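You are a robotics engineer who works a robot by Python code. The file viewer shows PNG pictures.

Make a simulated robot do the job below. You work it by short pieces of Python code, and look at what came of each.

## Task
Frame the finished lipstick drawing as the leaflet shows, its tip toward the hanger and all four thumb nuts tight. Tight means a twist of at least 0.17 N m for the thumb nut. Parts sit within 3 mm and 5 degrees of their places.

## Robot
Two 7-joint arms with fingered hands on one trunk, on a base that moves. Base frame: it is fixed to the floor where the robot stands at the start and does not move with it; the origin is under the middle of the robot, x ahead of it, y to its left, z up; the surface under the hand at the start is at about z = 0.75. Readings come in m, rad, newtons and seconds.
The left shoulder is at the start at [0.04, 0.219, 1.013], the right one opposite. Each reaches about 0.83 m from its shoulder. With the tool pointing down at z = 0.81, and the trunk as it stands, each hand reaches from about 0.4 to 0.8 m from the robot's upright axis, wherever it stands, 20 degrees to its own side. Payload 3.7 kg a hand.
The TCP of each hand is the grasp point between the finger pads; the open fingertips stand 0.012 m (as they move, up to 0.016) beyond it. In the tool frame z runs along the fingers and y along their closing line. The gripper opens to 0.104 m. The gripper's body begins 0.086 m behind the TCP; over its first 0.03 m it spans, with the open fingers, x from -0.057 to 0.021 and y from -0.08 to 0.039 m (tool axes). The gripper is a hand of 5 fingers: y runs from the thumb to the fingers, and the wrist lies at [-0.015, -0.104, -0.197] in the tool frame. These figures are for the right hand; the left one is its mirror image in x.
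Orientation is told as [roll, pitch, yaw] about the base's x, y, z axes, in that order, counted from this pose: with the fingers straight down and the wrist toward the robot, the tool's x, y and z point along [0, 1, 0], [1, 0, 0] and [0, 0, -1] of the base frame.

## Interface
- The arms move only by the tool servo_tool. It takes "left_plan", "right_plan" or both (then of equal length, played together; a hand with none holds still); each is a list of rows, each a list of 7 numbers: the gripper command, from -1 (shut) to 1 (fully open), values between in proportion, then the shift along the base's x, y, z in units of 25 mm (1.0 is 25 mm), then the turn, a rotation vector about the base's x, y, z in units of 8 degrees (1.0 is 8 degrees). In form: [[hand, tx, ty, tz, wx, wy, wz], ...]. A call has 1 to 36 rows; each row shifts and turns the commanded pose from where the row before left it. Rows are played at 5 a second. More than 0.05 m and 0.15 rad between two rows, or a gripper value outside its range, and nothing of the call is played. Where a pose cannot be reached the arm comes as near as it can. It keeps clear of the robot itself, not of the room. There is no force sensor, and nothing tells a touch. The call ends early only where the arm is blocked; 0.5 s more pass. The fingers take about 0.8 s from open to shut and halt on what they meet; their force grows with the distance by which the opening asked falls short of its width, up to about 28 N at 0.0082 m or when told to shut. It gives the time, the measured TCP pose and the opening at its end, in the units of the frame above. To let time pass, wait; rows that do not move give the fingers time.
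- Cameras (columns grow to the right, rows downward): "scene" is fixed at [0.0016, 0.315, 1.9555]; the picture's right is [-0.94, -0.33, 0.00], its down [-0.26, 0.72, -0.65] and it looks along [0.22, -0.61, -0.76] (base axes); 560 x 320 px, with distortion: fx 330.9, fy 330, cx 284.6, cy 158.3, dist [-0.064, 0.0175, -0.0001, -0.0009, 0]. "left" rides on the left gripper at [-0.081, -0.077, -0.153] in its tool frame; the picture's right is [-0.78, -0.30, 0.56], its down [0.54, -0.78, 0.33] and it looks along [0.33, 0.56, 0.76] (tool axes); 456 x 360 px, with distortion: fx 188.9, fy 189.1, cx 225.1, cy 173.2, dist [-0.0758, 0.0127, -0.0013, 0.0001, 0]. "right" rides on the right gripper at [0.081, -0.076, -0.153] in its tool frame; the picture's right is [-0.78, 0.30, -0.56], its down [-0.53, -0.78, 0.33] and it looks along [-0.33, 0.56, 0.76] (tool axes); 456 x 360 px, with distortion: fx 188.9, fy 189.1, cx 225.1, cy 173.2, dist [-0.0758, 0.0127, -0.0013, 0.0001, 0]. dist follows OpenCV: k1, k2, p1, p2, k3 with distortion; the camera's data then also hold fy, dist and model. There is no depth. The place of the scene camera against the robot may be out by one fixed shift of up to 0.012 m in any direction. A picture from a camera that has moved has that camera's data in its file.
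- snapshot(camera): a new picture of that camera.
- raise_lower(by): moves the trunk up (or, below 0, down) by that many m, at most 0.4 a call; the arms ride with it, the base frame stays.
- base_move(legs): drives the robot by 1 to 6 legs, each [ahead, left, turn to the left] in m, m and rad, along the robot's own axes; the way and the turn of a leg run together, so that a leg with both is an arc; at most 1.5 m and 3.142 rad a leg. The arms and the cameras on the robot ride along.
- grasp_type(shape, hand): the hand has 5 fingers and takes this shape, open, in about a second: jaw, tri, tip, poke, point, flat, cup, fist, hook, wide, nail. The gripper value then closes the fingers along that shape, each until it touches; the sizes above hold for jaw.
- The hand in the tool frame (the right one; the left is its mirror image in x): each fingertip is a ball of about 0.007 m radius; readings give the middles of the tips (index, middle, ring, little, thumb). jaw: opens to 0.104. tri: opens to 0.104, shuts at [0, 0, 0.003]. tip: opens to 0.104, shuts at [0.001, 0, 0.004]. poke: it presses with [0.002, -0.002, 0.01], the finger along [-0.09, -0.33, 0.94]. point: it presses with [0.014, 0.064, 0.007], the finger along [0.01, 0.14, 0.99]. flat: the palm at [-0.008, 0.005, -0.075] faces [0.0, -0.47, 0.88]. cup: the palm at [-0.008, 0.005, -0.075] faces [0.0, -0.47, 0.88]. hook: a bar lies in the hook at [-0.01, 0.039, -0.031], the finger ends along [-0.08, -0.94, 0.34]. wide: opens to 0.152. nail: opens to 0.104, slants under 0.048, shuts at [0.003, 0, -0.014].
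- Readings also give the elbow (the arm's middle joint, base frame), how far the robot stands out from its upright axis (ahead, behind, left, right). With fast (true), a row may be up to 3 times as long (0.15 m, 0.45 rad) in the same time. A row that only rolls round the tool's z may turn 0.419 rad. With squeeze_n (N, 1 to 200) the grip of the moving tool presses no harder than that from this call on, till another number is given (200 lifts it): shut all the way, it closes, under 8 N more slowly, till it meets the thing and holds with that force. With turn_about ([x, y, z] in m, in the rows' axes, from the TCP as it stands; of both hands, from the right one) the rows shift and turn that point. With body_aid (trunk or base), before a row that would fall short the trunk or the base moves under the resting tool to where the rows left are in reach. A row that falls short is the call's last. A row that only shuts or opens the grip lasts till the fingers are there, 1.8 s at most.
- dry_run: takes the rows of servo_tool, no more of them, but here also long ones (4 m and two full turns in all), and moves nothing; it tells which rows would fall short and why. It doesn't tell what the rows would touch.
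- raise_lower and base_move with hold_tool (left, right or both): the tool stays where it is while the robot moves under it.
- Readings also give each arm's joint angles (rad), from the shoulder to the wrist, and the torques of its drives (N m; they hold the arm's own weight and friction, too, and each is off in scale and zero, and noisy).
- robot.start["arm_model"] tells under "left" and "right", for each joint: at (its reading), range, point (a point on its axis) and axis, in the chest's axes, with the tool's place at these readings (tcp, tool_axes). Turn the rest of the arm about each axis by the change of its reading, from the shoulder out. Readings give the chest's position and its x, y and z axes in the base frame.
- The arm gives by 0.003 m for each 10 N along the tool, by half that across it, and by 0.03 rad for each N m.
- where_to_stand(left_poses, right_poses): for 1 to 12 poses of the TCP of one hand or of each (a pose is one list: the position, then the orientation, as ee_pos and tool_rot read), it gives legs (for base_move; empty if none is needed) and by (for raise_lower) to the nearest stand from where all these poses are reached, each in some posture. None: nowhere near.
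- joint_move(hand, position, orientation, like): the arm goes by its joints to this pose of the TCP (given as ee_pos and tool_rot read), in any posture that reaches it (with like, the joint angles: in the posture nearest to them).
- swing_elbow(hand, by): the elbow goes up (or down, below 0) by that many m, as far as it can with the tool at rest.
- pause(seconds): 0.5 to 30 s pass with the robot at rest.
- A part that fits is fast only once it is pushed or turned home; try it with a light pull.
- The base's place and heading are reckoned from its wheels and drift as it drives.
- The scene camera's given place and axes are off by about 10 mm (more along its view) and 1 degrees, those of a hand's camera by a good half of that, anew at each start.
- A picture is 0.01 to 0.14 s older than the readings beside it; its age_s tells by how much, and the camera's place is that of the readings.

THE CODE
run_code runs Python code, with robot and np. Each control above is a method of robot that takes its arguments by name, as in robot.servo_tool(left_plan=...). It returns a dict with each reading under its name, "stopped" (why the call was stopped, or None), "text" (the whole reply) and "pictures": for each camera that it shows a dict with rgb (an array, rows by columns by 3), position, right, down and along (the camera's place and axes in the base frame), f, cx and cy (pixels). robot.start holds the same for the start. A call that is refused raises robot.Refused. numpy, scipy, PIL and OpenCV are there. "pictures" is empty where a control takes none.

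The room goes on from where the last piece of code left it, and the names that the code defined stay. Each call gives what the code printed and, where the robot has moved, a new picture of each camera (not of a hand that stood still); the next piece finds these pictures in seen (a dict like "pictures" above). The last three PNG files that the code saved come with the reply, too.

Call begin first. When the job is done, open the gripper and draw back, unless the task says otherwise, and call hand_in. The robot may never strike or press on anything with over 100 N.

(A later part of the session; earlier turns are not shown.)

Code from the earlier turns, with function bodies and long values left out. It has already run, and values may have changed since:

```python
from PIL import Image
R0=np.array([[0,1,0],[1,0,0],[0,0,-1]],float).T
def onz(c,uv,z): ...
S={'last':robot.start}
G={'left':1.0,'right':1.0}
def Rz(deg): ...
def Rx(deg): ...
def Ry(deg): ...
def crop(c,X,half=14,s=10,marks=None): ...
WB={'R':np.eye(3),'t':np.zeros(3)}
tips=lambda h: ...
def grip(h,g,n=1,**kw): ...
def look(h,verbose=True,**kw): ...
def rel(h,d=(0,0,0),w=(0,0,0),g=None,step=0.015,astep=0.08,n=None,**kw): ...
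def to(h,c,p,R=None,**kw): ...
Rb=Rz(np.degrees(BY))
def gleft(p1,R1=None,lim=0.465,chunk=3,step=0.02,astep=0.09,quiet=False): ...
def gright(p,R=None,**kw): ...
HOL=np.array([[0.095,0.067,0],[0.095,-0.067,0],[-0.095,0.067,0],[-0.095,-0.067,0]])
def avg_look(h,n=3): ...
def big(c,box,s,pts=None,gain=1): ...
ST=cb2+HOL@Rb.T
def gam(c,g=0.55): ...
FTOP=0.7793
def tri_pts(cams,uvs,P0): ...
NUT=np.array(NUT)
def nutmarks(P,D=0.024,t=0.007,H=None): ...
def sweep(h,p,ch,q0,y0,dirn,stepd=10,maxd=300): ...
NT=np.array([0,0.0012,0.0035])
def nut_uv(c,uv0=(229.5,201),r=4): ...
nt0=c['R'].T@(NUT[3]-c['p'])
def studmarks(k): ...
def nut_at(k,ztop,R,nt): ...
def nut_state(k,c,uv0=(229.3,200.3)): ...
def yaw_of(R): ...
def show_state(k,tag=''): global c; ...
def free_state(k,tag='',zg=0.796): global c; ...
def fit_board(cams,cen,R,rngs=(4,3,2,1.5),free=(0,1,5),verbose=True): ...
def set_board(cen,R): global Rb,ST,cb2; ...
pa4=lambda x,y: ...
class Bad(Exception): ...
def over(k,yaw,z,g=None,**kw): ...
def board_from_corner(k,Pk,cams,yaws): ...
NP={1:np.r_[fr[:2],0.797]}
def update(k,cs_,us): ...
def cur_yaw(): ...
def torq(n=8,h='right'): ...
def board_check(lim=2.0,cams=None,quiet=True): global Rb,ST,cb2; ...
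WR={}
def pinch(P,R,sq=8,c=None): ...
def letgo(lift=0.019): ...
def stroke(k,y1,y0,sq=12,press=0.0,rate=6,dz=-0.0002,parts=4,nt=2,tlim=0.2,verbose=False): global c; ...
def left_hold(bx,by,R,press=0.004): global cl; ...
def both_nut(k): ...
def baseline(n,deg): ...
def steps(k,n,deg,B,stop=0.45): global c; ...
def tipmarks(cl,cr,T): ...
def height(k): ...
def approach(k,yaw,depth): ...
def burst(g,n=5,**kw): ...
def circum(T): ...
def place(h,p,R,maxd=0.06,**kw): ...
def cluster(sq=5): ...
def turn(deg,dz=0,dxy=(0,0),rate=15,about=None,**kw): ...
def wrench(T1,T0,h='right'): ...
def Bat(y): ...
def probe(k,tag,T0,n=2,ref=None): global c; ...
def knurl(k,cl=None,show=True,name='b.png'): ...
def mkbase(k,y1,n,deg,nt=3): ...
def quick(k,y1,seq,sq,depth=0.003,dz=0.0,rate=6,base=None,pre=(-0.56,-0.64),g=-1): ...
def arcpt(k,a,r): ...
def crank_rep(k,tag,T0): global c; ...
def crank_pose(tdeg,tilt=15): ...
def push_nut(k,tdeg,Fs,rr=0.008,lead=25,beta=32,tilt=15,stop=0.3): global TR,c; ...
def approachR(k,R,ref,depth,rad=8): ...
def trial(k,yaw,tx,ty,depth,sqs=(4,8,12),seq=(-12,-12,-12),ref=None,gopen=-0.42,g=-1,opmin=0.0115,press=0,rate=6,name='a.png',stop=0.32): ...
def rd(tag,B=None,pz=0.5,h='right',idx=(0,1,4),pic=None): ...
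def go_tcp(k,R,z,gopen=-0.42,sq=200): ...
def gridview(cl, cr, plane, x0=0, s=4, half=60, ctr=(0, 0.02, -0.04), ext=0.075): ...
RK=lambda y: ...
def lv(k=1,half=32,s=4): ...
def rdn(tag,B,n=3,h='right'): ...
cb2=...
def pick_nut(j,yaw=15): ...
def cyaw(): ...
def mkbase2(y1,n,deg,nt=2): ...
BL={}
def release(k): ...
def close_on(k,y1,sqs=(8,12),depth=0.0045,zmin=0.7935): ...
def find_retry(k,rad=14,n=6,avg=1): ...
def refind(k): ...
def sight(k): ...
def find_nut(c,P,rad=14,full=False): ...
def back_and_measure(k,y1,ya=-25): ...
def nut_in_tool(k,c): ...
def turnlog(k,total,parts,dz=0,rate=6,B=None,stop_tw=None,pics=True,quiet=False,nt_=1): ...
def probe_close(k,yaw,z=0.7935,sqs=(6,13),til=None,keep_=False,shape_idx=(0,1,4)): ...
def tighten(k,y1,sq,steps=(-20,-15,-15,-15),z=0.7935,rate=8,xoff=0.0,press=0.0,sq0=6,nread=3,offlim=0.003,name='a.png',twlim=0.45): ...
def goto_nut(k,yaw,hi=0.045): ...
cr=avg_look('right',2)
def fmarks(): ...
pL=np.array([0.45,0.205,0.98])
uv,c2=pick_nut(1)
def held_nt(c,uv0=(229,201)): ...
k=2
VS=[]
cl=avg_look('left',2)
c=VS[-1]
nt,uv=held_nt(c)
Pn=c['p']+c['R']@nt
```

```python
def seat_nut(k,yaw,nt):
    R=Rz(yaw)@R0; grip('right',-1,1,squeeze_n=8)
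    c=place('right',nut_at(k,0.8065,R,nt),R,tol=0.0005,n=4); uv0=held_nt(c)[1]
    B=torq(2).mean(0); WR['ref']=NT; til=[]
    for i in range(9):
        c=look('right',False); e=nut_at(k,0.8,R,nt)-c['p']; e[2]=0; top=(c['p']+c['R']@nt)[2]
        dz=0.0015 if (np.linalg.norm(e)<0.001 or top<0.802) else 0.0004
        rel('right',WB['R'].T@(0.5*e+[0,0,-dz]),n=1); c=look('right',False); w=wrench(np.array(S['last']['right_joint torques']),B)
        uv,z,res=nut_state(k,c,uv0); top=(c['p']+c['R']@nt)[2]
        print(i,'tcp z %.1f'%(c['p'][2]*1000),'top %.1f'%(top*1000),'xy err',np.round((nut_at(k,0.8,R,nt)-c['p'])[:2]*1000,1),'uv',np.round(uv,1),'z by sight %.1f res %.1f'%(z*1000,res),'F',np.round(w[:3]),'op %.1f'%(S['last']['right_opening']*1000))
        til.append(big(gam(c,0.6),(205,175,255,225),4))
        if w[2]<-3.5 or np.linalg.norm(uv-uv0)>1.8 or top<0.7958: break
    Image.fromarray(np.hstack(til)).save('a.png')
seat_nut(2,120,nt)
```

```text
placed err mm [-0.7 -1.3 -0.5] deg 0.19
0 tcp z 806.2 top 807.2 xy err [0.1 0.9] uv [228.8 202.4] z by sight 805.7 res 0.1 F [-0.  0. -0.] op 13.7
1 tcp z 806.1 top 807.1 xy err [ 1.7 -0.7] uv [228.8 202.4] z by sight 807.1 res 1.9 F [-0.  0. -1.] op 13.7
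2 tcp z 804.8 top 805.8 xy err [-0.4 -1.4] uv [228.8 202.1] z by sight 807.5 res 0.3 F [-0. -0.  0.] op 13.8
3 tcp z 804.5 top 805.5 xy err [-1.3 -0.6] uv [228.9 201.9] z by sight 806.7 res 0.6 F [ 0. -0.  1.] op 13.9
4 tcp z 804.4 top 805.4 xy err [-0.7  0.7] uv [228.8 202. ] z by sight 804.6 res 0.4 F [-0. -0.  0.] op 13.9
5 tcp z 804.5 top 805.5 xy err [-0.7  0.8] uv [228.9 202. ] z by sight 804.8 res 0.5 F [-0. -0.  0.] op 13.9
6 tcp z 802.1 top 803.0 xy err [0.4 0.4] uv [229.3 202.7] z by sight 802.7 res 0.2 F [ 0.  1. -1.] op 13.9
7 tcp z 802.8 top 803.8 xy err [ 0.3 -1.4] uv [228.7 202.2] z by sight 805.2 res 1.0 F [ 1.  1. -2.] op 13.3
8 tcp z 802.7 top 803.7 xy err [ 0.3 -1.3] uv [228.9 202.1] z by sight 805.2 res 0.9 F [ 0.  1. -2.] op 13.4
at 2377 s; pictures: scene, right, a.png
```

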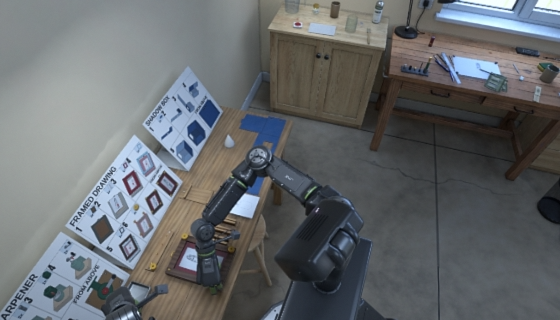

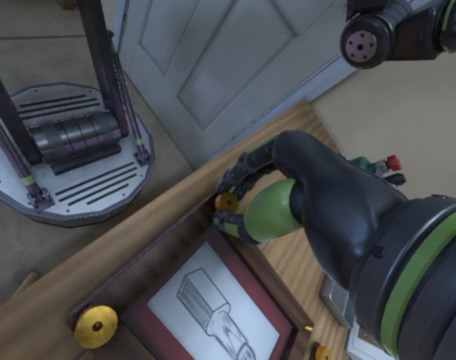

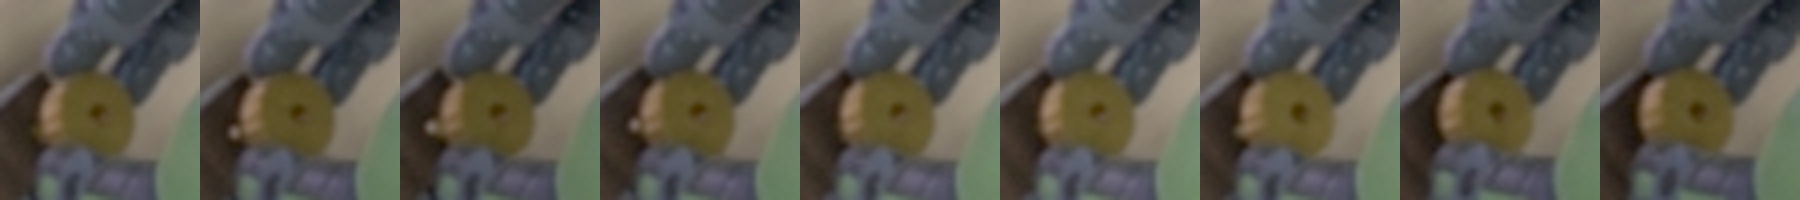

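```python
R=Rz(120)@R0; B=BLtmp=None; til=[]
rel('right',[0,0,0.002],n=1); B=torq(2).mean(0); uv0=held_nt(look('right',False))[1]
for i in range(10):
    c=look('right',False); e=nut_at(k,0.8,R,nt)-c['p']; e[2]=0; top=(c['p']+c['R']@nt)[2]
    dz=0.0014 if (np.linalg.norm(e)<0.0011 or top<0.802) else 0.0
    rel('right',WB['R'].T@((0.3 if dz else 0.55)*e+[0,0,-dz]),n=1); c=look('right',False); w=wrench(np.array(S['last']['right_joint torques']),B)
    uv,z,res=nut_state(k,c,uv0); top=(c['p']+c['R']@nt)[2]
    print(i,'dz',dz,'top %.1f'%(top*1000),'xy err',np.round((nut_at(k,0.8,R,nt)-c['p'])[:2]*1000,1),'uv',np.round(uv,1),'z by sight %.1f res %.1f'%(z*1000,res),'F',np.round(w[:3]),'op %.1f'%(S['last']['right_opening']*1000))
    til.append(big(gam(c,0.6),(205,175,255,225),3))
    if w[2]<-4 or np.linalg.norm(uv-uv0)>1.8 or top<0.7958: break
Image.fromarray(np.hstack(til)).save('a.png')
```

```text
0 dz 0.0 top 803.2 xy err [1.2 1.8] uv [229.1 201.6] z by sight 801.1 res 1.5 F [-0. -1.  1.] op 12.8
1 dz 0.0 top 803.6 xy err [-0.6 -0.2] uv [229.4 202. ] z by sight 804.8 res 0.3 F [0. 0. 1.] op 12.8
2 dz 0.0014 top 803.2 xy err [-0.5 -0. ] uv [229.5 202. ] z by sight 804.3 res 0.2 F [ 1.  1. -1.] op 12.9
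3 dz 0.0014 top 801.7 xy err [-0.2 -0.2] uv [229.6 201.6] z by sight 803.4 res 0.3 F [ 1.  0. -2.] op 13.0
4 dz 0.0014 top 800.6 xy err [-0.1 -0.2] uv [229.3 201.9] z by sight 801.6 res 0.3 F [ 1. -0.  1.] op 13.0
5 dz 0.0014 top 797.9 xy err [-0.9  0.3] uv [229.3 202.3] z by sight 798.2 res 1.0 F [-1.  0.  1.] op 13.0
6 dz 0.0014 top 798.1 xy err [ 0.3 -1.2] uv [229.3 202.7] z by sight 799.8 res 0.2 F [-1.  1. -0.] op 13.3
7 dz 0.0014 top 797.3 xy err [-0.1 -0.7] uv [229.4 202. ] z by sight 799.1 res 0.3 F [-0.  1. -2.] op 13.1
8 dz 0.0014 top 797.0 xy err [ 0.1 -0.8] uv [229.8 202.1] z by sight 799.2 res 0.3 F [-1.  0. -4.] op 13.6
at 2382 s; pictures: scene, right, a.png
```

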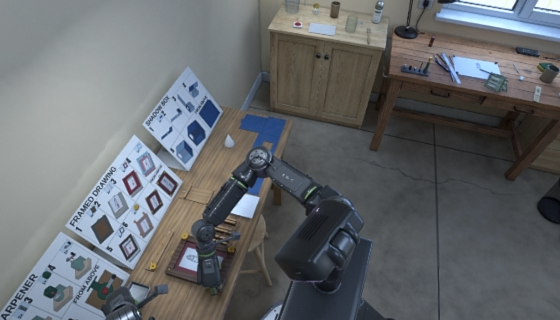

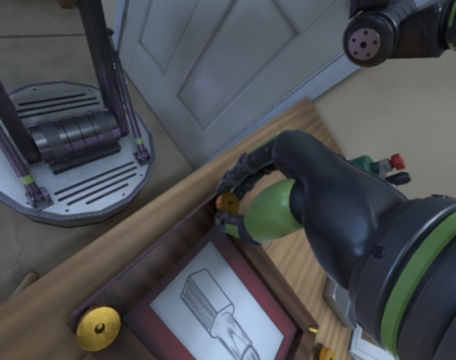

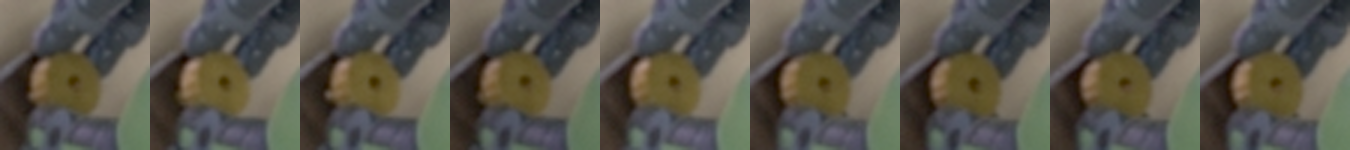

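```python
NP[2]=np.r_[ST[2,:2],0.7973]
print(robot.dry_run(right_plan=[[G['right'],0,0,0,0,0,-1.25]]*15)['text'][:300])
print(turnlog(2,-135,4,dz=-0.0003))
release(2); print(NP[2],ST[2])
print(robot.dry_run(right_plan=[[G['right'],0,0,0,0,0,1.25]]*21)['text'][:300])
```

```text
every row is in reach
right fingertips at the last pose, as now bent (base frame): [[0.332, 0.01, 0.788], [0.326, -0.007, 0.789], [0.301, -0.012, 0.858], [0.294, -0.021, 0.863], [0.303, 0.017, 0.79]]
yaw   86 z 794.7 op 13.6 nut [-1.6 -1.2] x [ 8.9 -9.1 -1. ] y [ 11.   13.8 -16.8] F [0 0 0] tw -0.00 t7 -0.09 board 0.0 [ 0.5 -0.8]
yaw   53 z 795.6 op 13.1 nut [-1.4 -0.3] x [ 8.4 -9.1 -0.3] y [ 13.   13.8 -16.9] F [0 0 0] tw -0.00 t7 -0.02 board -0.0 [ 0.8 -0.5]
yaw   19 z 795.3 op 13.1 nut [-1.7 -0.7] x [ 8.4 -9.1 -0.3] y [ 13.   13.8 -16.9] F [0 0 0] tw -0.00 t7 -0.08 board -0.1 [ 0.7 -0.1]
yaw  -15 z 795.9 op 13.1 nut [-2.  0.] x [ 8.4 -9.1 -0.3] y [ 13.   13.8 -16.9] F [0 0 0] tw -0.00 t7 -0.06 board 0.2 [ 1.2 -6.6]
None
[0.3176 0.0107 0.7973] [0.3184 0.004  0.7643]
every row is in reach
right fingertips at the last pose, as now bent (base frame): [[0.299, -0.006, 0.809], [0.295, 0.01, 0.809], [0.32, 0.035, 0.868], [0.319, 0.046, 0.875], [0.344, 0.015, 0.81]]
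at 2391 s; pictures: scene, right, a.png
```

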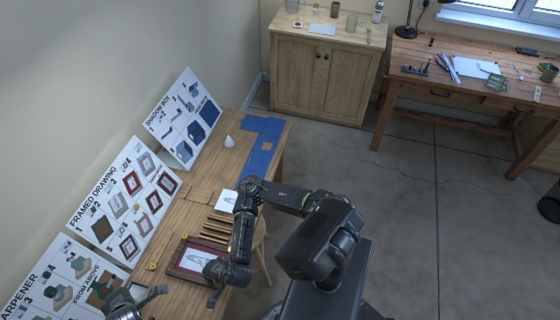

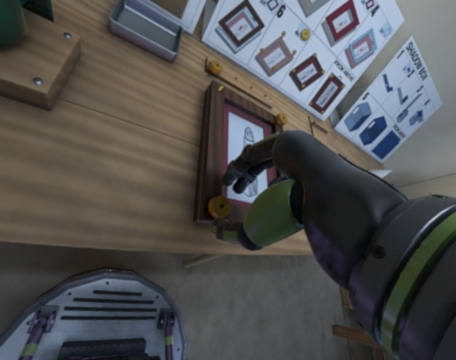

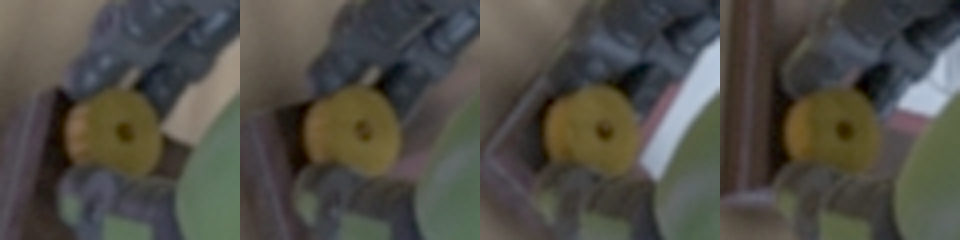

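```python
cb2[1]+=0.0065; ST=cb2+HOL@Rb.T
def run_stroke(k,y1,total,parts=6,sq=12,tw_stop=0.17,ztop=None):
    R=Rz(y1)@R0; WR['ref']=NT; z=max(0.7935,NP[k][2]-0.001)
    c,e=approachR(k,R,NT,NP[k][2]+NT[2]-z)
    if np.linalg.norm(e[:2])>0.0015: c,e=approachR(k,R,NT,NP[k][2]+NT[2]-z)
    p0=np.array(S['last']['right_ee_pos']); why=None; til=[]; out=[]; P0=NP[k].copy(); done=0
    for s_ in (7,sq):
        grip('right',-1,1,squeeze_n=s_); r=S['last']
        if r['right_ee_pos'][2]-p0[2]>0.0035 or r['right_opening']<0.009: why='jump'; break
    if why is None:
        c=look('right',False); dzc=min(0,z-c['p'][2])
        try: nt,Pn=nut_in_tool(k,c)
        except Bad: nt=NT.copy(); Pn=P0
        hi=0
        for i in range(parts):
            turn(total/parts,dz=-0.0005/parts+(dzc*0.6 if i==0 else 0),rate=6,about=np.r_[0.7*nt[:2]+0.3*NT[:2],NT[2]]); done+=total/parts; r=S['last']; y=(np.degrees(r['right_tool_rot'][2])+90)%360-90
            tw=-wrench(np.array(r['right_joint torques']),BL[k](y))[5]
            if tw>0.12: tw=(tw+sum(-wrench(T,BL[k](y))[5] for T in torq(2)))/3
            c=look('right',False); lost=False
            try: nt,Pn=nut_in_tool(k,c)
            except Bad: lost=True
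            out.append('%.2f/%.1f/%.0f'%(tw,nt[0]*1000,r['right_opening']*1000)); til.append(big(gam(c,0.6),(200,170,260,230),4))
            if lost or abs(nt[0])>0.0035: why='off'; break
            if r['right_ee_pos'][2]-p0[2]>0.0035 or r['right_opening']<0.009: why='jump'; break
            if np.linalg.norm((Pn-P0)[:2])>0.006: why='moved'; break
            if tw>tw_stop: why='twist'; break
        NP[k][:2]=Pn[:2]
    print('z %.1f e %s'%(c['p'][2]*1000,np.round(e[:2]*1000,1)),'tw/x/op',' '.join(out),why,end=' ')
    if til: Image.fromarray(np.hstack(til[-8:])).save('a.png')
    release(k); TOT[k]=TOT.get(k,0)-done; print('total %.0f'%TOT[k],end=' ')
    return why
TOT={2:135}
BL[2]=mkbase2(170,9,-20,nt=3)
back_and_measure(2,170,ya=-10); NP[2][2]=0.7970
for s_ in range(3):
    why=run_stroke(2,170,-180); back_and_measure(2,170,ya=-10); NP[2][2]=0.7973-TOT[2]*0.0008/360
    if why: break
```

```text
[[170.    15.02  -0.74   5.38   0.05   0.89  -0.13  -0.02   1.44   0.21  -1.77   1.39   2.12  -1.49  -1.87]
 [150.    14.9   -0.57   5.57   0.37   0.87   0.04   0.01   1.43   0.32  -1.76   1.49   2.12  -1.29  -1.6 ]
 [130.    14.32  -0.2    5.57   0.56   0.77   0.29  -0.03   1.45   0.44  -1.78   1.64   2.08  -1.05  -1.29]
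 [110.    13.4    0.07   5.58   0.69   0.59   0.56  -0.05   1.49   0.53  -1.85   1.79   1.95  -0.79  -0.9 ]
 [ 90.    12.75  -0.5    5.66   0.14   0.3    0.75  -0.07   1.63   0.55  -2.02   1.95   1.66  -0.53  -0.32]
 [ 70.    12.8   -0.14   5.31   0.81  -0.1    0.76  -0.01   1.59   0.59  -2.     2.08   1.06  -0.6    0.51]
 [ 50.    12.     0.3    5.52   1.79  -0.47   0.5   -0.07   1.44   0.59  -1.85   2.18   0.72  -0.92   1.01]
 [ 30.    11.87  -0.18   5.26   2.03  -0.75   0.23  -0.06   1.34   0.51  -1.79   2.22   0.58  -1.25   1.37]
 [ 10.    11.82  -0.44   4.82   2.27  -0.76   0.03  -0.03   1.28   0.4   -1.74   2.21   0.54  -1.58   1.68]
 [-10.    12.09  -0.72   4.88   2.22  -0.68  -0.22  -0.04   1.22   0.27  -1.69   2.13   0.58  -1.86   1.95]]
nut [317.72  10.75 797.57] res 0.6
z 797.1 e [0.4 0.5] tw/x/op 0.04/-0.9/14 0.07/-0.6/14 0.07/0.1/14 0.09/-0.7/13 0.05/-0.8/14 0.01/-0.8/14 None total 315 nut [317.65  10.19 796.32] res 0.1
z 795.9 e [-0.9 -0.1] tw/x/op -0.06/-0.1/15 0.08/-0.3/15 0.12/0.4/15 0.10/-0.4/14 -0.06/-0.3/17 0.11/-1.1/16 None total 495 nut [316.87   9.93 796.43] res 0.2
z 794.9 e [ 0.3 -0.4] tw/x/op 0.03/0.6/15 0.03/1.4/15 0.04/0.1/16 0.12/0.4/16 0.06/0.3/16 0.08/-0.4/15 None total 675 nut [318.03   9.61 795.24] res 0.6
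at 2484 s; pictures: scene, right, a.png
```

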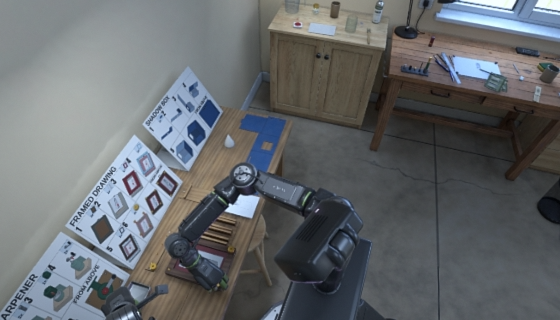

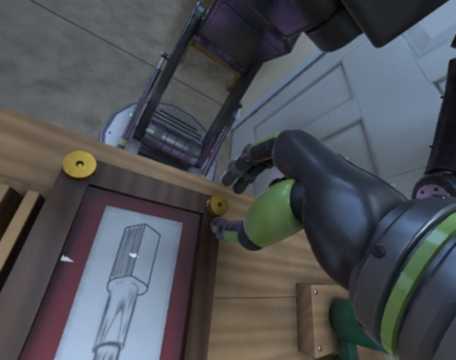

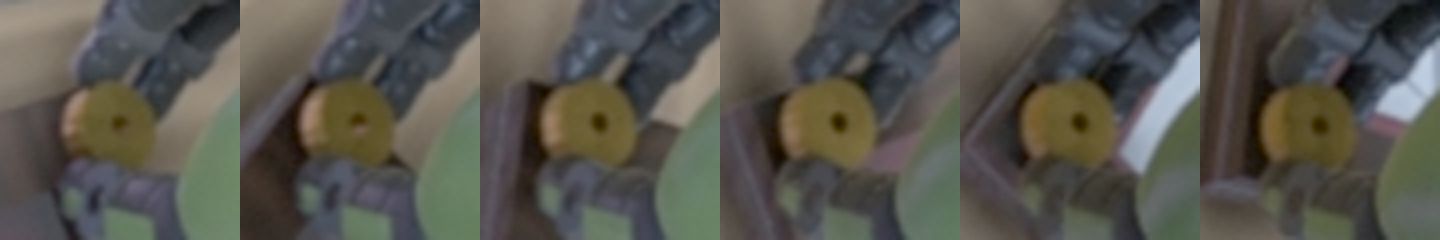

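```python
for s_ in range(4):
    why=run_stroke(2,170,-180); back_and_measure(2,170,ya=-10); NP[2][2]=max(0.794,0.7973-TOT[2]*0.0008/360)
    if why: break
```

```text
z 795.1 e [-0.7 -0.2] tw/x/op -0.08/0.6/18 0.08/0.6/19 0.04/0.9/18 0.03/1.1/19 0.09/0.7/19 -0.01/0.9/19 None total 855 nut [317.16  10.33 796.38] res 0.4
z 795.5 e [-0.4  0. ] tw/x/op -0.01/-0.4/17 0.04/-0.3/16 -0.00/0.1/17 -0.04/0.2/17 0.03/0.0/17 0.09/-0.2/17 None total 1035 nut [316.89   9.19 794.49] res 0.0
z 794.7 e [-0.1  0.3] tw/x/op 0.10/0.3/16 0.11/0.2/16 0.11/-0.8/15 0.05/-0.3/15 0.01/-0.4/16 0.07/-0.7/16 None total 1215 nut [317.2    9.85 794.94] res 0.4
z 793.3 e [-0.3 -0.4] tw/x/op 0.03/1.1/15 0.06/0.9/14 -0.00/-0.1/12 -0.08/0.4/14 0.01/0.6/12 0.05/1.0/13 None total 1395 nut [316.7   10.23 794.98] res 0.1
at 2570 s; pictures: scene, a.png
```

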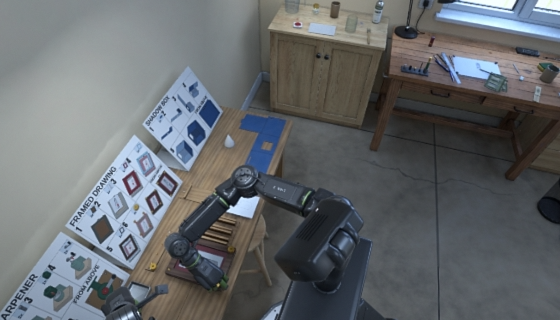

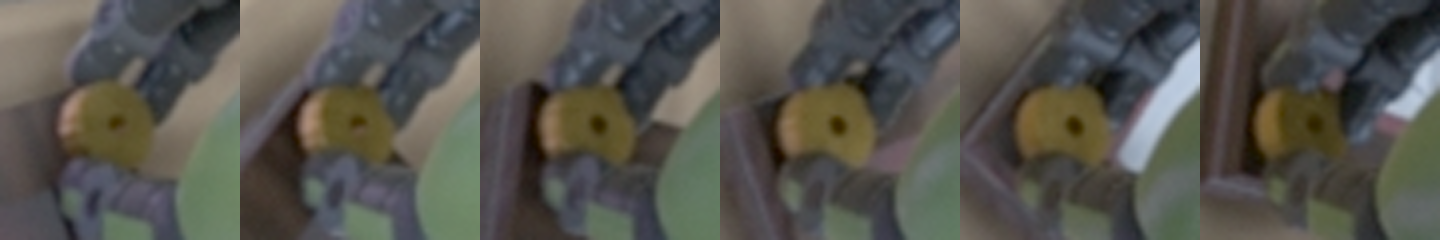

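```python
for s_ in range(3):
    why=run_stroke(2,170,-180,parts=9,sq=13,tw_stop=0.16)
    if why: break
    back_and_measure(2,170,ya=-10)
```

```text
z 793.1 e [0.2 0.1] tw/x/op 0.03/0.1/17 -0.03/-0.8/17 0.08/-0.6/15 0.12/0.3/15 0.06/0.0/15 0.20/-1.5/14 twist total 1515
at 2588 s; pictures: scene, right, a.png
```

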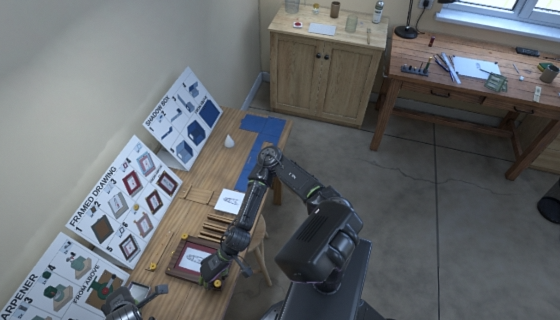

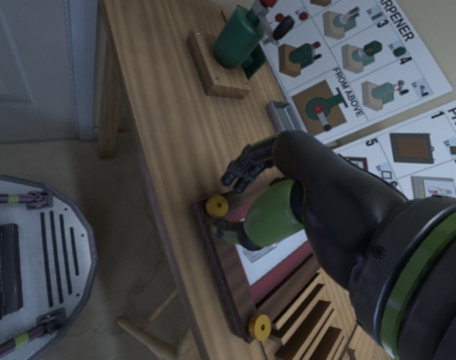

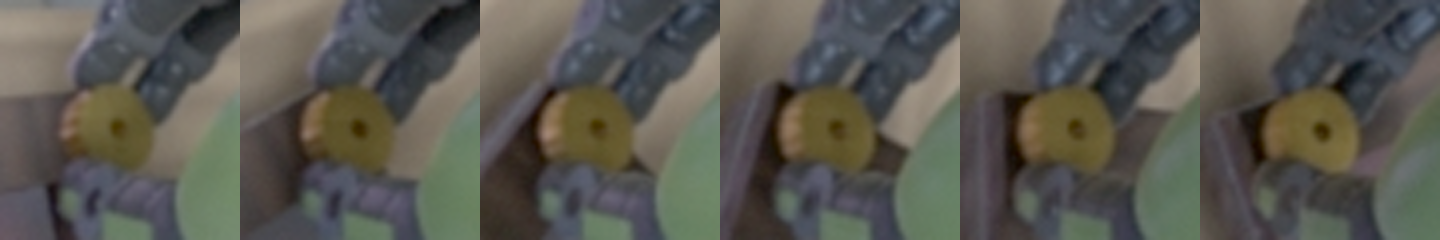

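```python
def tighten(k,y1,sq=16,steps=(-20,-12,-10,-10,-10,-10),z=0.7935,rate=8,sq0=6,nread=3,offlim=0.0025,twlim=0.28):
    R=Rz(y1)@R0; WR['ref']=NT
    grip('right',-0.35,1,squeeze_n=sq0)
    turn(y1+6-cyaw(),rate=12); turn(-6,rate=6); refind(k)
    c,e=approachR(k,R,NT,NP[k][2]+NT[2]-z)
    if np.linalg.norm(e[:2])>0.0012: c,e=approachR(k,R,NT,NP[k][2]+NT[2]-z)
    p0=np.array(S['last']['right_ee_pos']); til=[]; recs=[]; P0=NP[k].copy(); Pn=P0
    print('k%d yaw %.0f sq %d z %.1f e %s'%(k,y1,sq,c['p'][2]*1000,np.round(e[:2]*1000,1)))
    why=None
    for s_ in [sq0]+([13] if sq>15 else [])+[sq]:
        grip('right',-1,1,squeeze_n=s_); r=S['last']
        if r['right_ee_pos'][2]-p0[2]>0.0035 or r['right_opening']<0.009: why='jump at %d'%s_; break
    if why is None:
        c=look('right',False)
        try: nt,Pn=nut_in_tool(k,c)
        except Bad: nt=NT.copy()
        til.append(big(gam(c,0.6),(200,170,260,230),4)); print('  closed nut',np.round(nt[:2]*1000,1),'op %.1f'%(S['last']['right_opening']*1000))
        for d in steps:
            turn(d,rate=rate,about=np.r_[0.5*nt[:2]+0.5*NT[:2],NT[2]]); r=S['last']; tp=tips('right'); Ts=[r['right_joint torques']]; y=(np.degrees(r['right_tool_rot'][2])+90)%360-90
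            Ts+=list(torq(nread-1)); c=look('right',False); lost=False
            try: nt,Pn=nut_in_tool(k,c)
            except Bad: lost=True
            ws=[wrench(np.array(T),BL[k](y)) for T in Ts]; w=np.mean(ws,0); recs.append((y,np.mean(Ts,0)))
            print('  yaw %4.0f dz %.1f op %.1f nut %s x %s y %s F %s tw %s = %.2f'%(y,(r['right_ee_pos'][2]-p0[2])*1000,r['right_opening']*1000,np.round(nt[:2]*1000,1),np.round(tp[[0,1,4],0]*1000,1),np.round(tp[[0,1,4],1]*1000,1),np.round(w[:3]).astype(int),np.round([-v[5] for v in ws],2),-w[5]))
            til.append(big(gam(c,0.6),(200,170,260,230),4))
            if lost or abs(nt[0])>offlim: why='off'; break
            if r['right_ee_pos'][2]-p0[2]>0.0035 or r['right_opening']<0.009: why='jump'; break
            if -w[5]>twlim: why='twist'; break
    grip('right',-0.25,1,squeeze_n=sq0)
    if recs:
        T0=torq(4).mean(0); w=wrench(recs[-1][1],T0); print('  against released: tw %.2f F %s dT %s (baseline says %.2f)'%(-w[5],np.round(w[:3],1),np.round(recs[-1][1]-T0,2)[4:],-wrench(T0,BL[k](recs[-1][0]))[5]))
    rel('right',[0,0,0.02],step=0.007)
    if til: Image.fromarray(np.hstack(til[-8:])).save('a.png')
    NP[k][:2]=Pn[:2]; refind(k); print('  ',why,'nut moved',np.round((NP[k]-P0)[:2]*1000,1))
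    return why
tighten(2,130)
```

```text
k2 yaw 130 sq 16 z 793.8 e [-0.   0.3]
  closed nut [-0.6  1.6] op 17.6
  yaw  110 dz 0.0 op 16.2 nut [-1.4  1.8] x [ 8.9 -9.1 -3.1] y [ 12.3  15.9 -15.4] F [ 2 -2  3] tw [0.23 0.12 0.11] = 0.16
  yaw   98 dz -0.2 op 16.6 nut [-0.7  2. ] x [ 9.8 -9.1 -0.9] y [ 13.2  15.9 -14.9] F [0 0 0] tw [0.29 0.13 0.18] = 0.20
  yaw   88 dz -1.0 op 15.7 nut [-2.6  1.5] x [ 7.7 -9.9  6.8] y [ 10.8  13.7 -11.4] F [ 4 -2  0] tw [0.27 0.14 0.09] = 0.17
  against released: tw 0.10 F [ 3.9 -2.3  0.5] dT [-0.58 -0.18 -0.08] (baseline says 0.06)
   off nut moved [2.  2.2]
at 2607 s; pictures: scene, right, a.png
```

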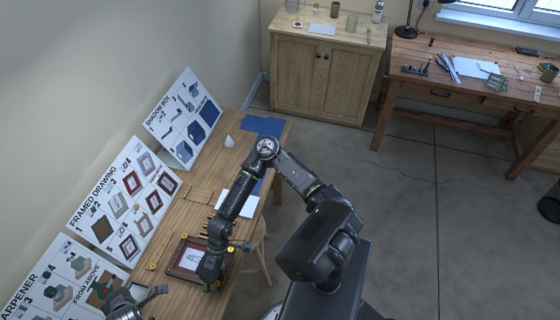

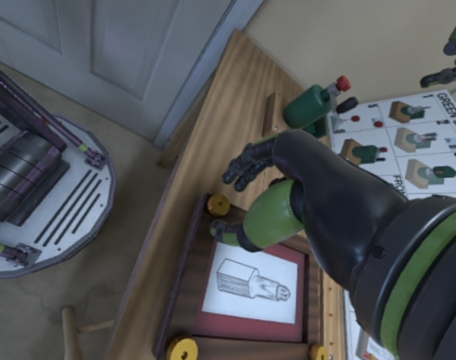

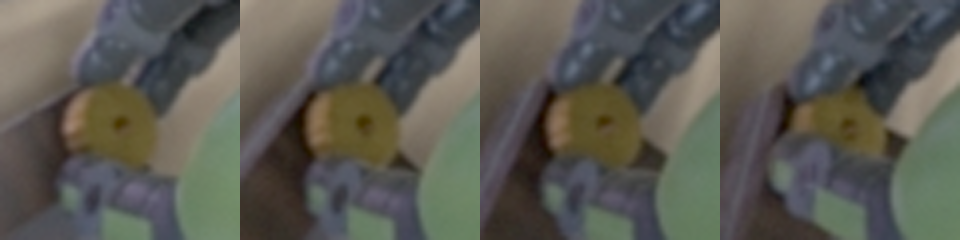

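```python
tighten(2,110,steps=(-20,-15,-10,-10,-10))
```

```text
k2 yaw 110 sq 16 z 794.1 e [0.1 1. ]
  closed nut [0.2 1.8] op 16.7
  yaw   90 dz 1.9 op 15.9 nut [-1.6  1.9] x [ 9.6 -8.9 -2.7] y [ 13.2  16.1 -15. ] F [ 0 -1  2] tw [0.12 0.12 0.07] = 0.10
  yaw   75 dz -0.3 op 15.6 nut [-0.9  1.1] x [ 8.8 -8.2 -0.9] y [ 13.4  14.8 -14.3] F [2 0 2] tw [0.13 0.13 0.21] = 0.16
  yaw   65 dz 1.0 op 15.8 nut [-1.4  1.8] x [ 9.2 -8.2  0.9] y [ 13.5  14.8 -14.7] F [ 2 -1  2] tw [0.18 0.16 0.09] = 0.14
  yaw   55 dz 0.1 op 15.7 nut [-3.1  0.3] x [ 8.9 -9.9  8.2] y [ 11.8  15.  -12.5] F [ 5 -2  0] tw [0.23 0.21 0.12] = 0.18
  against released: tw 0.17 F [ 4.7 -1.9 -0.3] dT [-0.72 -0.87 -0.04] (baseline says 0.01)
   off nut moved [ 1.3 -1.2]
at 2627 s; pictures: scene, right, a.png
```

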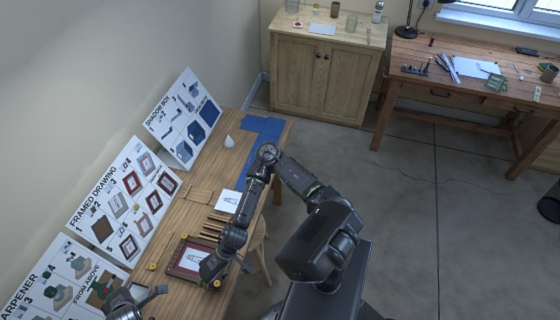

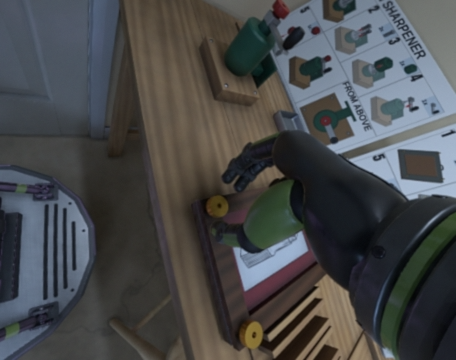

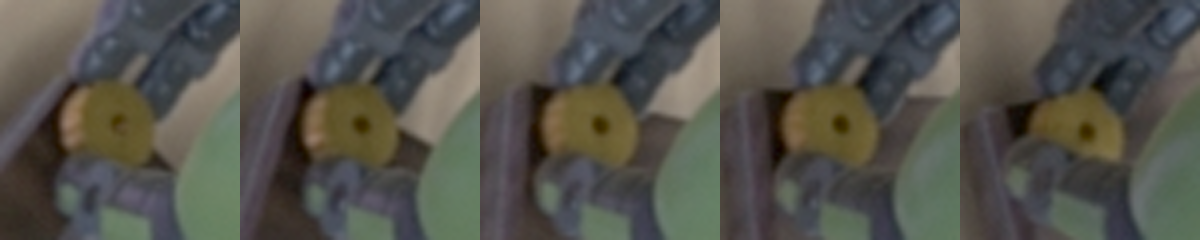

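```python
def tighten(k,y1,sq=16,steps=(-20,-12,-10,-10,-10,-10),z=0.7935,rate=8,sq0=6,nread=3,offlim=0.0025,twlim=0.28,xoff=0.0,tx=0,ty=0,press=0,name='a.png'):
    R=Rz(y1)@R0@Rx(tx)@Ry(ty); WR['ref']=NT; ref=NT+[xoff,0,0]
    grip('right',-0.35,1,squeeze_n=sq0)
    turn(y1+6-cyaw(),rate=12); turn(-6,rate=6); refind(k)
    c,e=approachR(k,R,ref,NP[k][2]+NT[2]-z)
    if np.linalg.norm(e[:2])>0.0012: c,e=approachR(k,R,ref,NP[k][2]+NT[2]-z)
    p0=np.array(S['last']['right_ee_pos']); til=[]; recs=[]; P0=NP[k].copy(); Pn=P0
    print('k%d yaw %.0f sq %d xoff %.1f tilt %d %d z %.1f e %s'%(k,y1,sq,xoff*1000,tx,ty,c['p'][2]*1000,np.round(e[:2]*1000,1)),end='')
    why=None
    for s_ in [sq0]+([13] if sq>15 else [])+[sq]:
        grip('right',-1,1,squeeze_n=s_); r=S['last']
        if r['right_ee_pos'][2]-p0[2]>0.0035 or r['right_opening']<0.009: why='jump at %d'%s_; break
    if why is None:
        if press: rel('right',[0,0,-press],n=1)
        c=look('right',False)
        try: nt,Pn=nut_in_tool(k,c)
        except Bad: nt=NT.copy()
        til.append(big(gam(c,0.6),(200,170,260,230),4)); print('  closed nut',np.round(nt[:2]*1000,1),'op %.1f'%(S['last']['right_opening']*1000),'thumb',np.round(tips('right')[4]*1000,1))
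        for d in steps:
            turn(d,rate=rate,about=np.r_[0.5*nt[:2]+0.5*ref[:2],NT[2]]); r=S['last']; tp=tips('right'); Ts=[r['right_joint torques']]; y=(np.degrees(r['right_tool_rot'][2])+90)%360-90
            Ts+=list(torq(nread-1)); c=look('right',False); lost=False
            try: nt,Pn=nut_in_tool(k,c)
            except Bad: lost=True
            ws=[wrench(np.array(T),BL[k](y)) for T in Ts]; w=np.mean(ws,0); recs.append((y,np.mean(Ts,0)))
            print('  yaw %4.0f dz %.1f op %.1f nut %s x %s y %s F %s tw %s = %.2f'%(y,(r['right_ee_pos'][2]-p0[2])*1000,r['right_opening']*1000,np.round(nt[:2]*1000,1),np.round(tp[[0,1,4],0]*1000,1),np.round(tp[[0,1,4],1]*1000,1),np.round(w[:3]).astype(int),np.round([-v[5] for v in ws],2),-w[5]))
            til.append(big(gam(c,0.6),(200,170,260,230),4)); thx=tips('right')[4,0]-nt[0]
            if lost or nt[0]<-offlim or nt[0]>0.005 or thx>0.004: why='off'; break
            if r['right_ee_pos'][2]-p0[2]>0.0035 or r['right_opening']<0.009: why='jump'; break
            if -w[5]>twlim: why='twist'; break
    grip('right',-0.25,1,squeeze_n=sq0)
    if recs:
        T0=torq(4).mean(0); w=wrench(recs[-1][1],T0); print('  against released: tw %.2f F %s (baseline says %.2f)'%(-w[5],np.round(w[:3],1),-wrench(T0,BL[k](recs[-1][0]))[5]),end='')
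    rel('right',[0,0,0.02],step=0.007)
    if til and name: Image.fromarray(np.hstack(til[-8:])).save(name)
    NP[k][:2]=Pn[:2]; refind(k); print('  ',why,'nut moved',np.round((NP[k]-P0)[:2]*1000,1))
    if tx or ty: c=look('right',False); to('right',c,c['p'],Rz(yaw_of(c['R']))@R0)
    return why
tighten(2,110,sq=20,xoff=0.002,steps=(-25,-12,-10,-10),rate=13,name='a.png')
tighten(2,150,sq=20,xoff=0.002,steps=(-25,-12,-10,-10),rate=13,name='b.png')
```

```text
k2 yaw 110 sq 20 xoff 2.0 tilt 0 0 z 793.5 e [1.  0.5]  closed nut [1.2 1.9] op 17.7 thumb [  1.2 -15.9   2. ]
  yaw   85 dz -1.3 op 15.4 nut [-0.2  0.8] x [ 8.9 -7.5 -4.5] y [ 14.2  14.9 -14. ] F [ 2 -2  0] tw [0.19 0.23 0.23] = 0.22
  yaw   73 dz -0.3 op 15.2 nut [0.9 0.7] x [10.1 -7.5 -1.3] y [ 13.8  14.9 -15.3] F [ 2 -2  1] tw [0.36 0.15 0.17] = 0.22
  yaw   63 dz -0.3 op 15.3 nut [0.6 1. ] x [ 9.9 -8.   1.5] y [ 15.   13.9 -14.6] F [ 1 -3  1] tw [0.27 0.26 0.25] = 0.26
  yaw   53 dz -0.3 op 15.3 nut [0.5 1. ] x [ 9.9 -8.   0.6] y [ 15.   13.9 -15.2] F [ 1 -3  0] tw [0.31 0.29 0.34] = 0.31
  against released: tw 0.30 F [ 1.6 -2.9 -0.4] (baseline says 0.01)   twist nut moved [1.8 0.5]
k2 yaw 150 sq 20 xoff 2.0 tilt 0 0 z 794.2 e [ 0.1 -0.7]  closed nut [1.3 0.1] op 16.2 thumb [ -1.1 -16.8   2.4]
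  yaw  125 dz 1.0 op 14.2 nut [0.5 0.2] x [10.1 -8.3 -5. ] y [ 12.3  14.  -15.1] F [ 0 -2  3] tw [0.19 0.16 0.16] = 0.17
  yaw  113 dz 1.0 op 13.0 nut [ 4.7 -0.3] x [ 9.5 -8.2  0.6] y [ 14.9   9.7 -16.2] F [-3 -2  3] tw [0.19 0.19 0.18] = 0.19
  yaw  103 dz 0.1 op 13.1 nut [ 4.6 -1.4] x [ 9.5 -8.2 -0.2] y [ 14.9   9.9 -14.5] F [-4 -2  3] tw [0.32 0.08 0.23] = 0.21
  yaw   93 dz 0.4 op 11.5 nut [ 4.6 -1.4] x [  7.2 -10.7   5.1] y [ 13.8   0.7 -10.3] F [-4  0  1] tw [-0.13  0.08 -0.05] = -0.03
  against released: tw -0.10 F [-3.9 -0.   0.9] (baseline says 0.07)   off nut moved [-18.6  -2.2]
at 2669 s; pictures: scene, right, a.png, b.png
```

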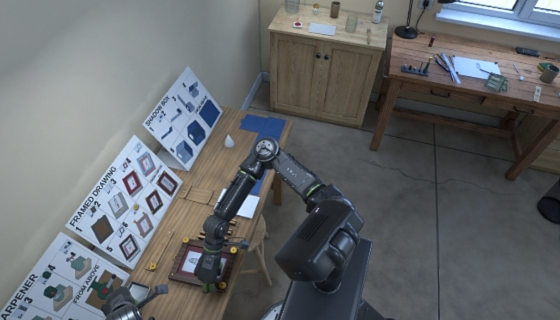

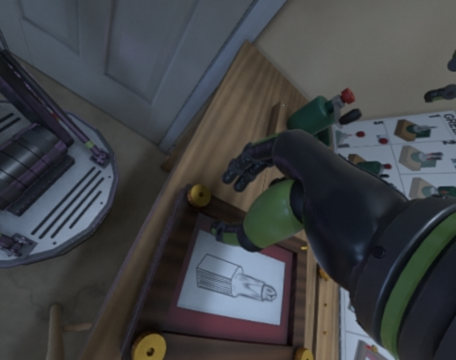

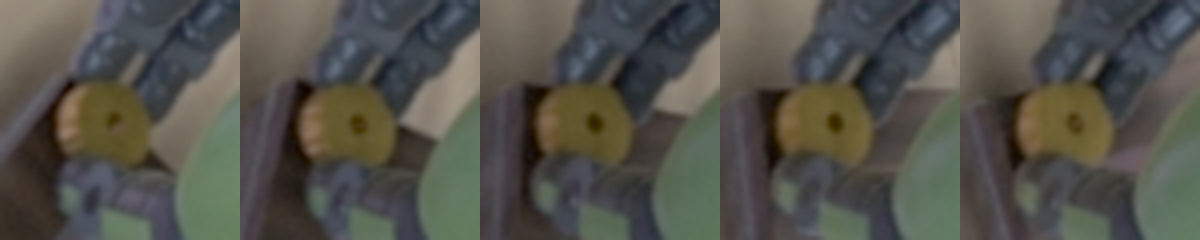

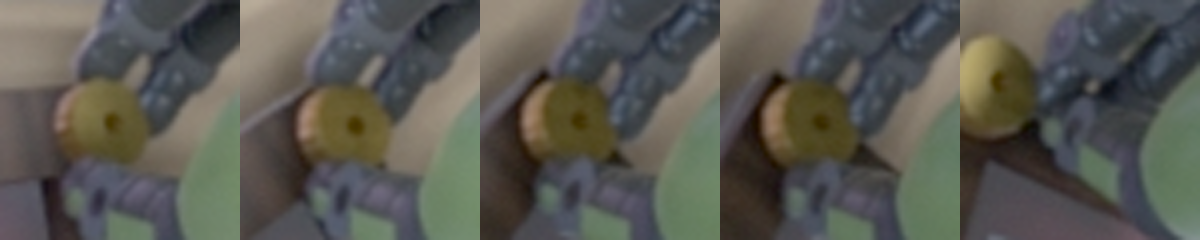

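```python
c=look('right',False); rel('right',[0,0,0.04],step=0.012)
gright(np.array([0.44,-0.15,0.885]),Rz(-5)@R0,quiet=True,astep=0.12)
cr=avg_look('right',2); cl=avg_look('left',2)
ce,R_=board_from_corner(2,NP[2],[cr,cl],np.arange(-6,20,0.5)); set_board(ce,R_)
for j in (1,2,3):
    try: print(j,np.round((onz(cr,find_nut(cr,np.r_[ST[j,:2],0.7938],10),0.7938).ravel()-ST[j])[:2]*1000,1))
    except Bad as e: print(j,e)
Image.fromarray(np.hstack([big(gam(c,0.6),(0,0,456,360),2,fmarks()) for c in (cr,cl)])).save('a.png')
```

```text
fit [ 0.4025 -0.0437  0.7742  0.      0.      0.0042  0.1596  0.2156  0.0103  0.114   0.1695] n 360 med px 0.19
board [ 0.4025 -0.0437] yaw 8.24 from first place mm [ -7.8 -20.1]
1 [0.6 0.2]
2 no nut (-9.00)
3 [-0.4 -0.1]
at 2673 s; pictures: scene, right, a.png
```

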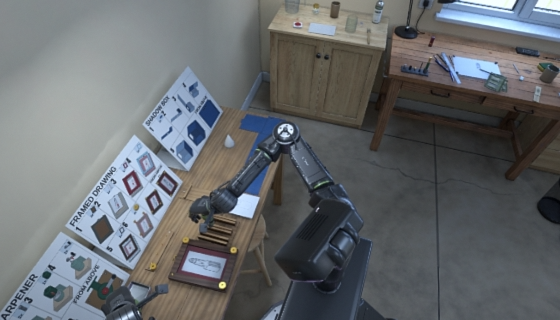

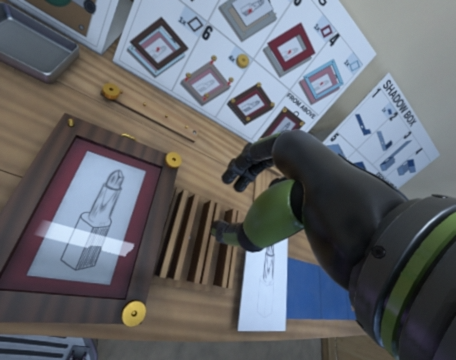

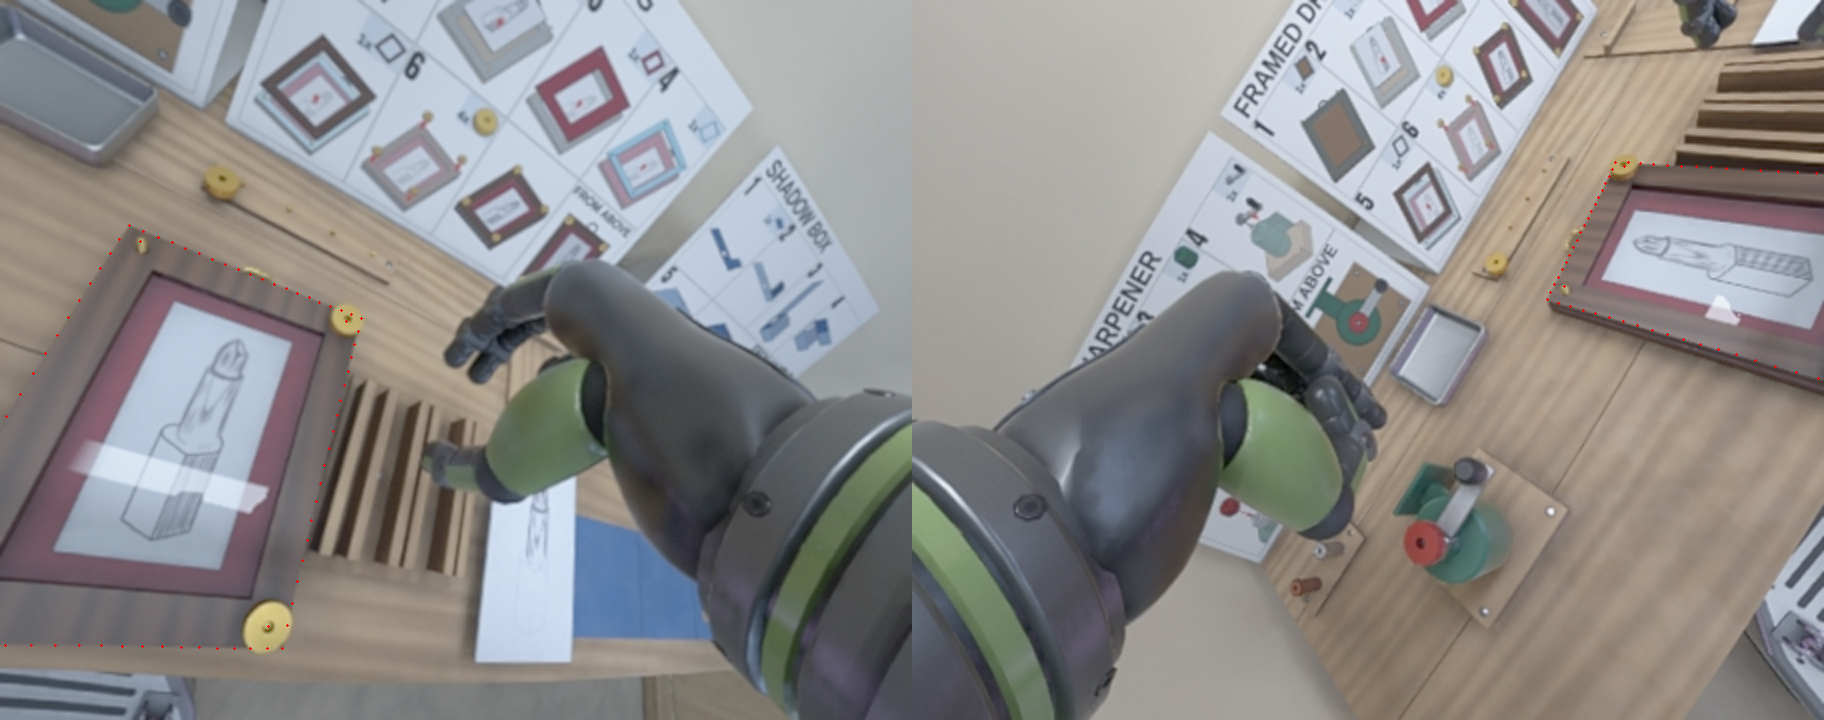

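```python
grip('right',-0.3,1,squeeze_n=6); NP['n0']=np.array(NUT[0],float); VS=[]; US=[]
for yaw in (-30,55):
    R=Rz(yaw)@R0; gright(NP['n0']+[-0.005,0,0.06]-R@NT,R,quiet=True,astep=0.12); gright(NP['n0']+[0,0,0.025]-R@NT,R,quiet=True)
    c=avg_look('right',2); VS.append(c); US.append(find_nut(c,NP['n0'],14))
P,f=tri_pts(VS,US,NP['n0']); print(P,f,NUT[0])
Image.fromarray(np.hstack([crop(gam(c,0.6),P,24,12,marks=nutmarks(P,0.0226,0.009)) for c in VS+[avg_look('left',2)]])).save('a.png')
```

```text
[0.5754 0.0324 0.7713] [ 0.1349 -0.2686 -0.3484 -0.0699] [0.5758 0.0325 0.771 ]
at 2683 s; pictures: scene, right, a.png
```

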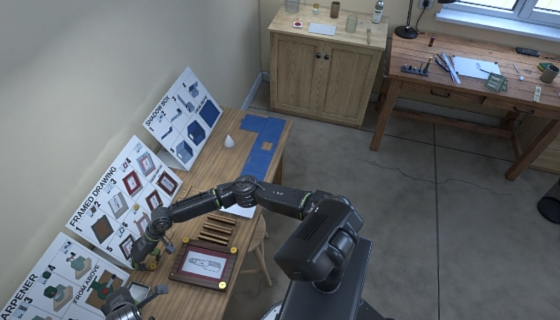

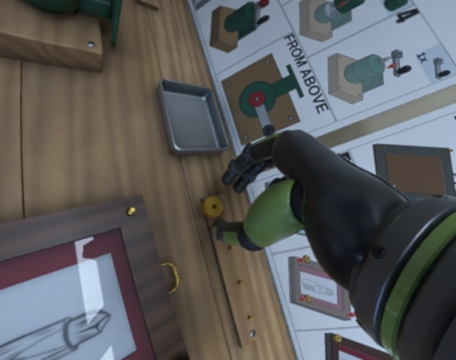

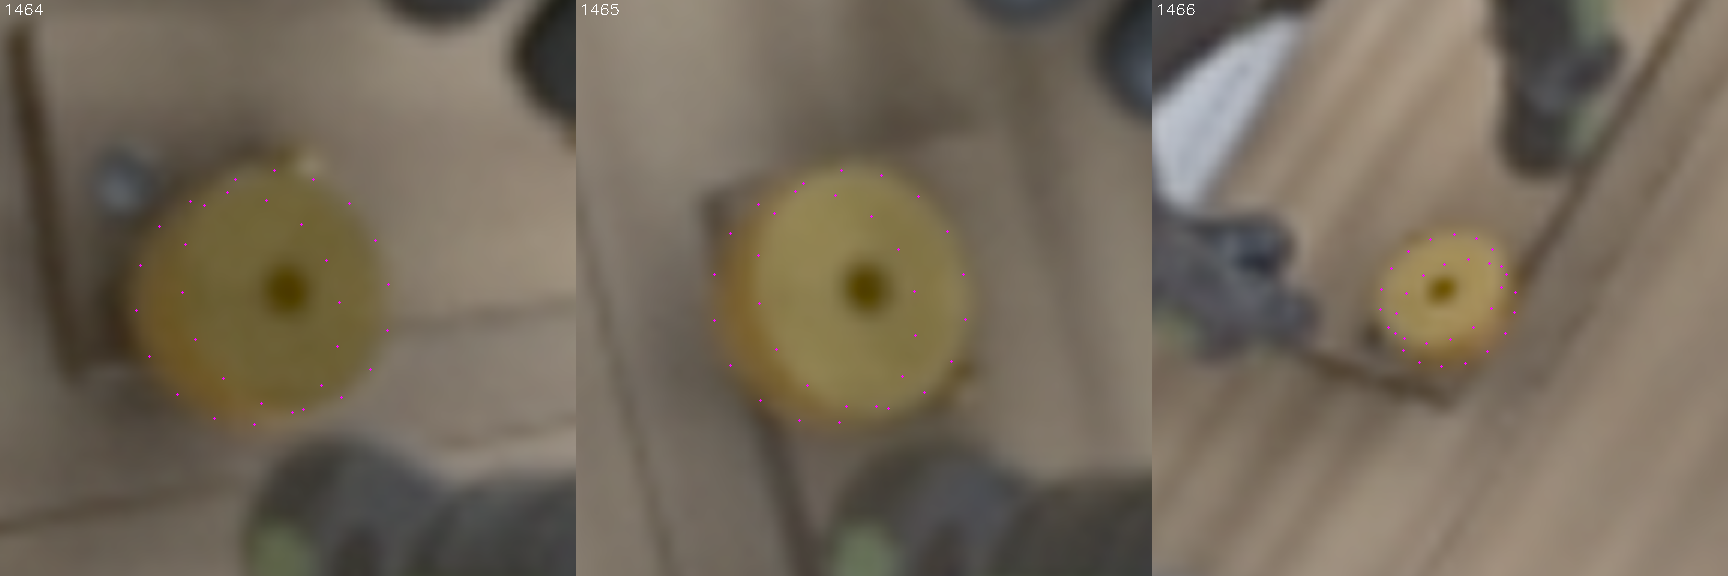

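```python
NUT[0]=P
uv,c2=pick_nut(0,yaw=50); nt,uv=held_nt(c2); print(nt,uv)
Image.open('a.png').save('b.png')
k=0; VS=[]
for yaw in (0,95):
    R=Rz(yaw)@R0
    gright(nut_at(k,0.824,R,nt),R,quiet=True,astep=0.1); VS.append(avg_look('right',2)); print(held_nt(VS[-1]))
print(board_check(cams=VS),cb2,ST[k])
cl=avg_look('left',2); c=VS[-1]; nt,uv=held_nt(c); Pn=c['p']+c['R']@nt
Image.fromarray(np.hstack([crop(gam(c,0.6),np.r_[ST[k,:2],0.795],24,12,marks=np.vstack([studmarks(k),nutmarks(c['p']+c['R']@held_nt(c)[0],0.0226,0.009)])) for c in VS]+[crop(gam(cl,0.6),np.r_[ST[k,:2],0.80],24,12,marks=np.vstack([studmarks(k),nutmarks(Pn,0.0226,0.009)]))])).save('a.png')
```

```text
nut [0.5755 0.0321 0.7713] [0.5754 0.0324 0.7713]
err [0.5 0.2 0.2]
op 0.017
op 0.0162 hole px [229.2753 200.6365] [[9.6, 15.0, 4.0], [-9.1, 14.0, 4.1], [0.3, -15.9, 3.1]]
[-0.0001  0.0008 -0.001 ] [229.2753 200.6365]
(array([-0.0003,  0.0005, -0.001 ]), array([229.3717, 200.965 ]))
(array([-0.0002,  0.0005, -0.001 ]), array([229.2916, 200.9456]))
(np.float64(8.163469336793208), np.float64(-0.07847063910014995)) [ 0.3999 -0.0439  0.7643] [0.4844 0.0359 0.7643]
at 2697 s; pictures: scene, right, b.png, a.png
```

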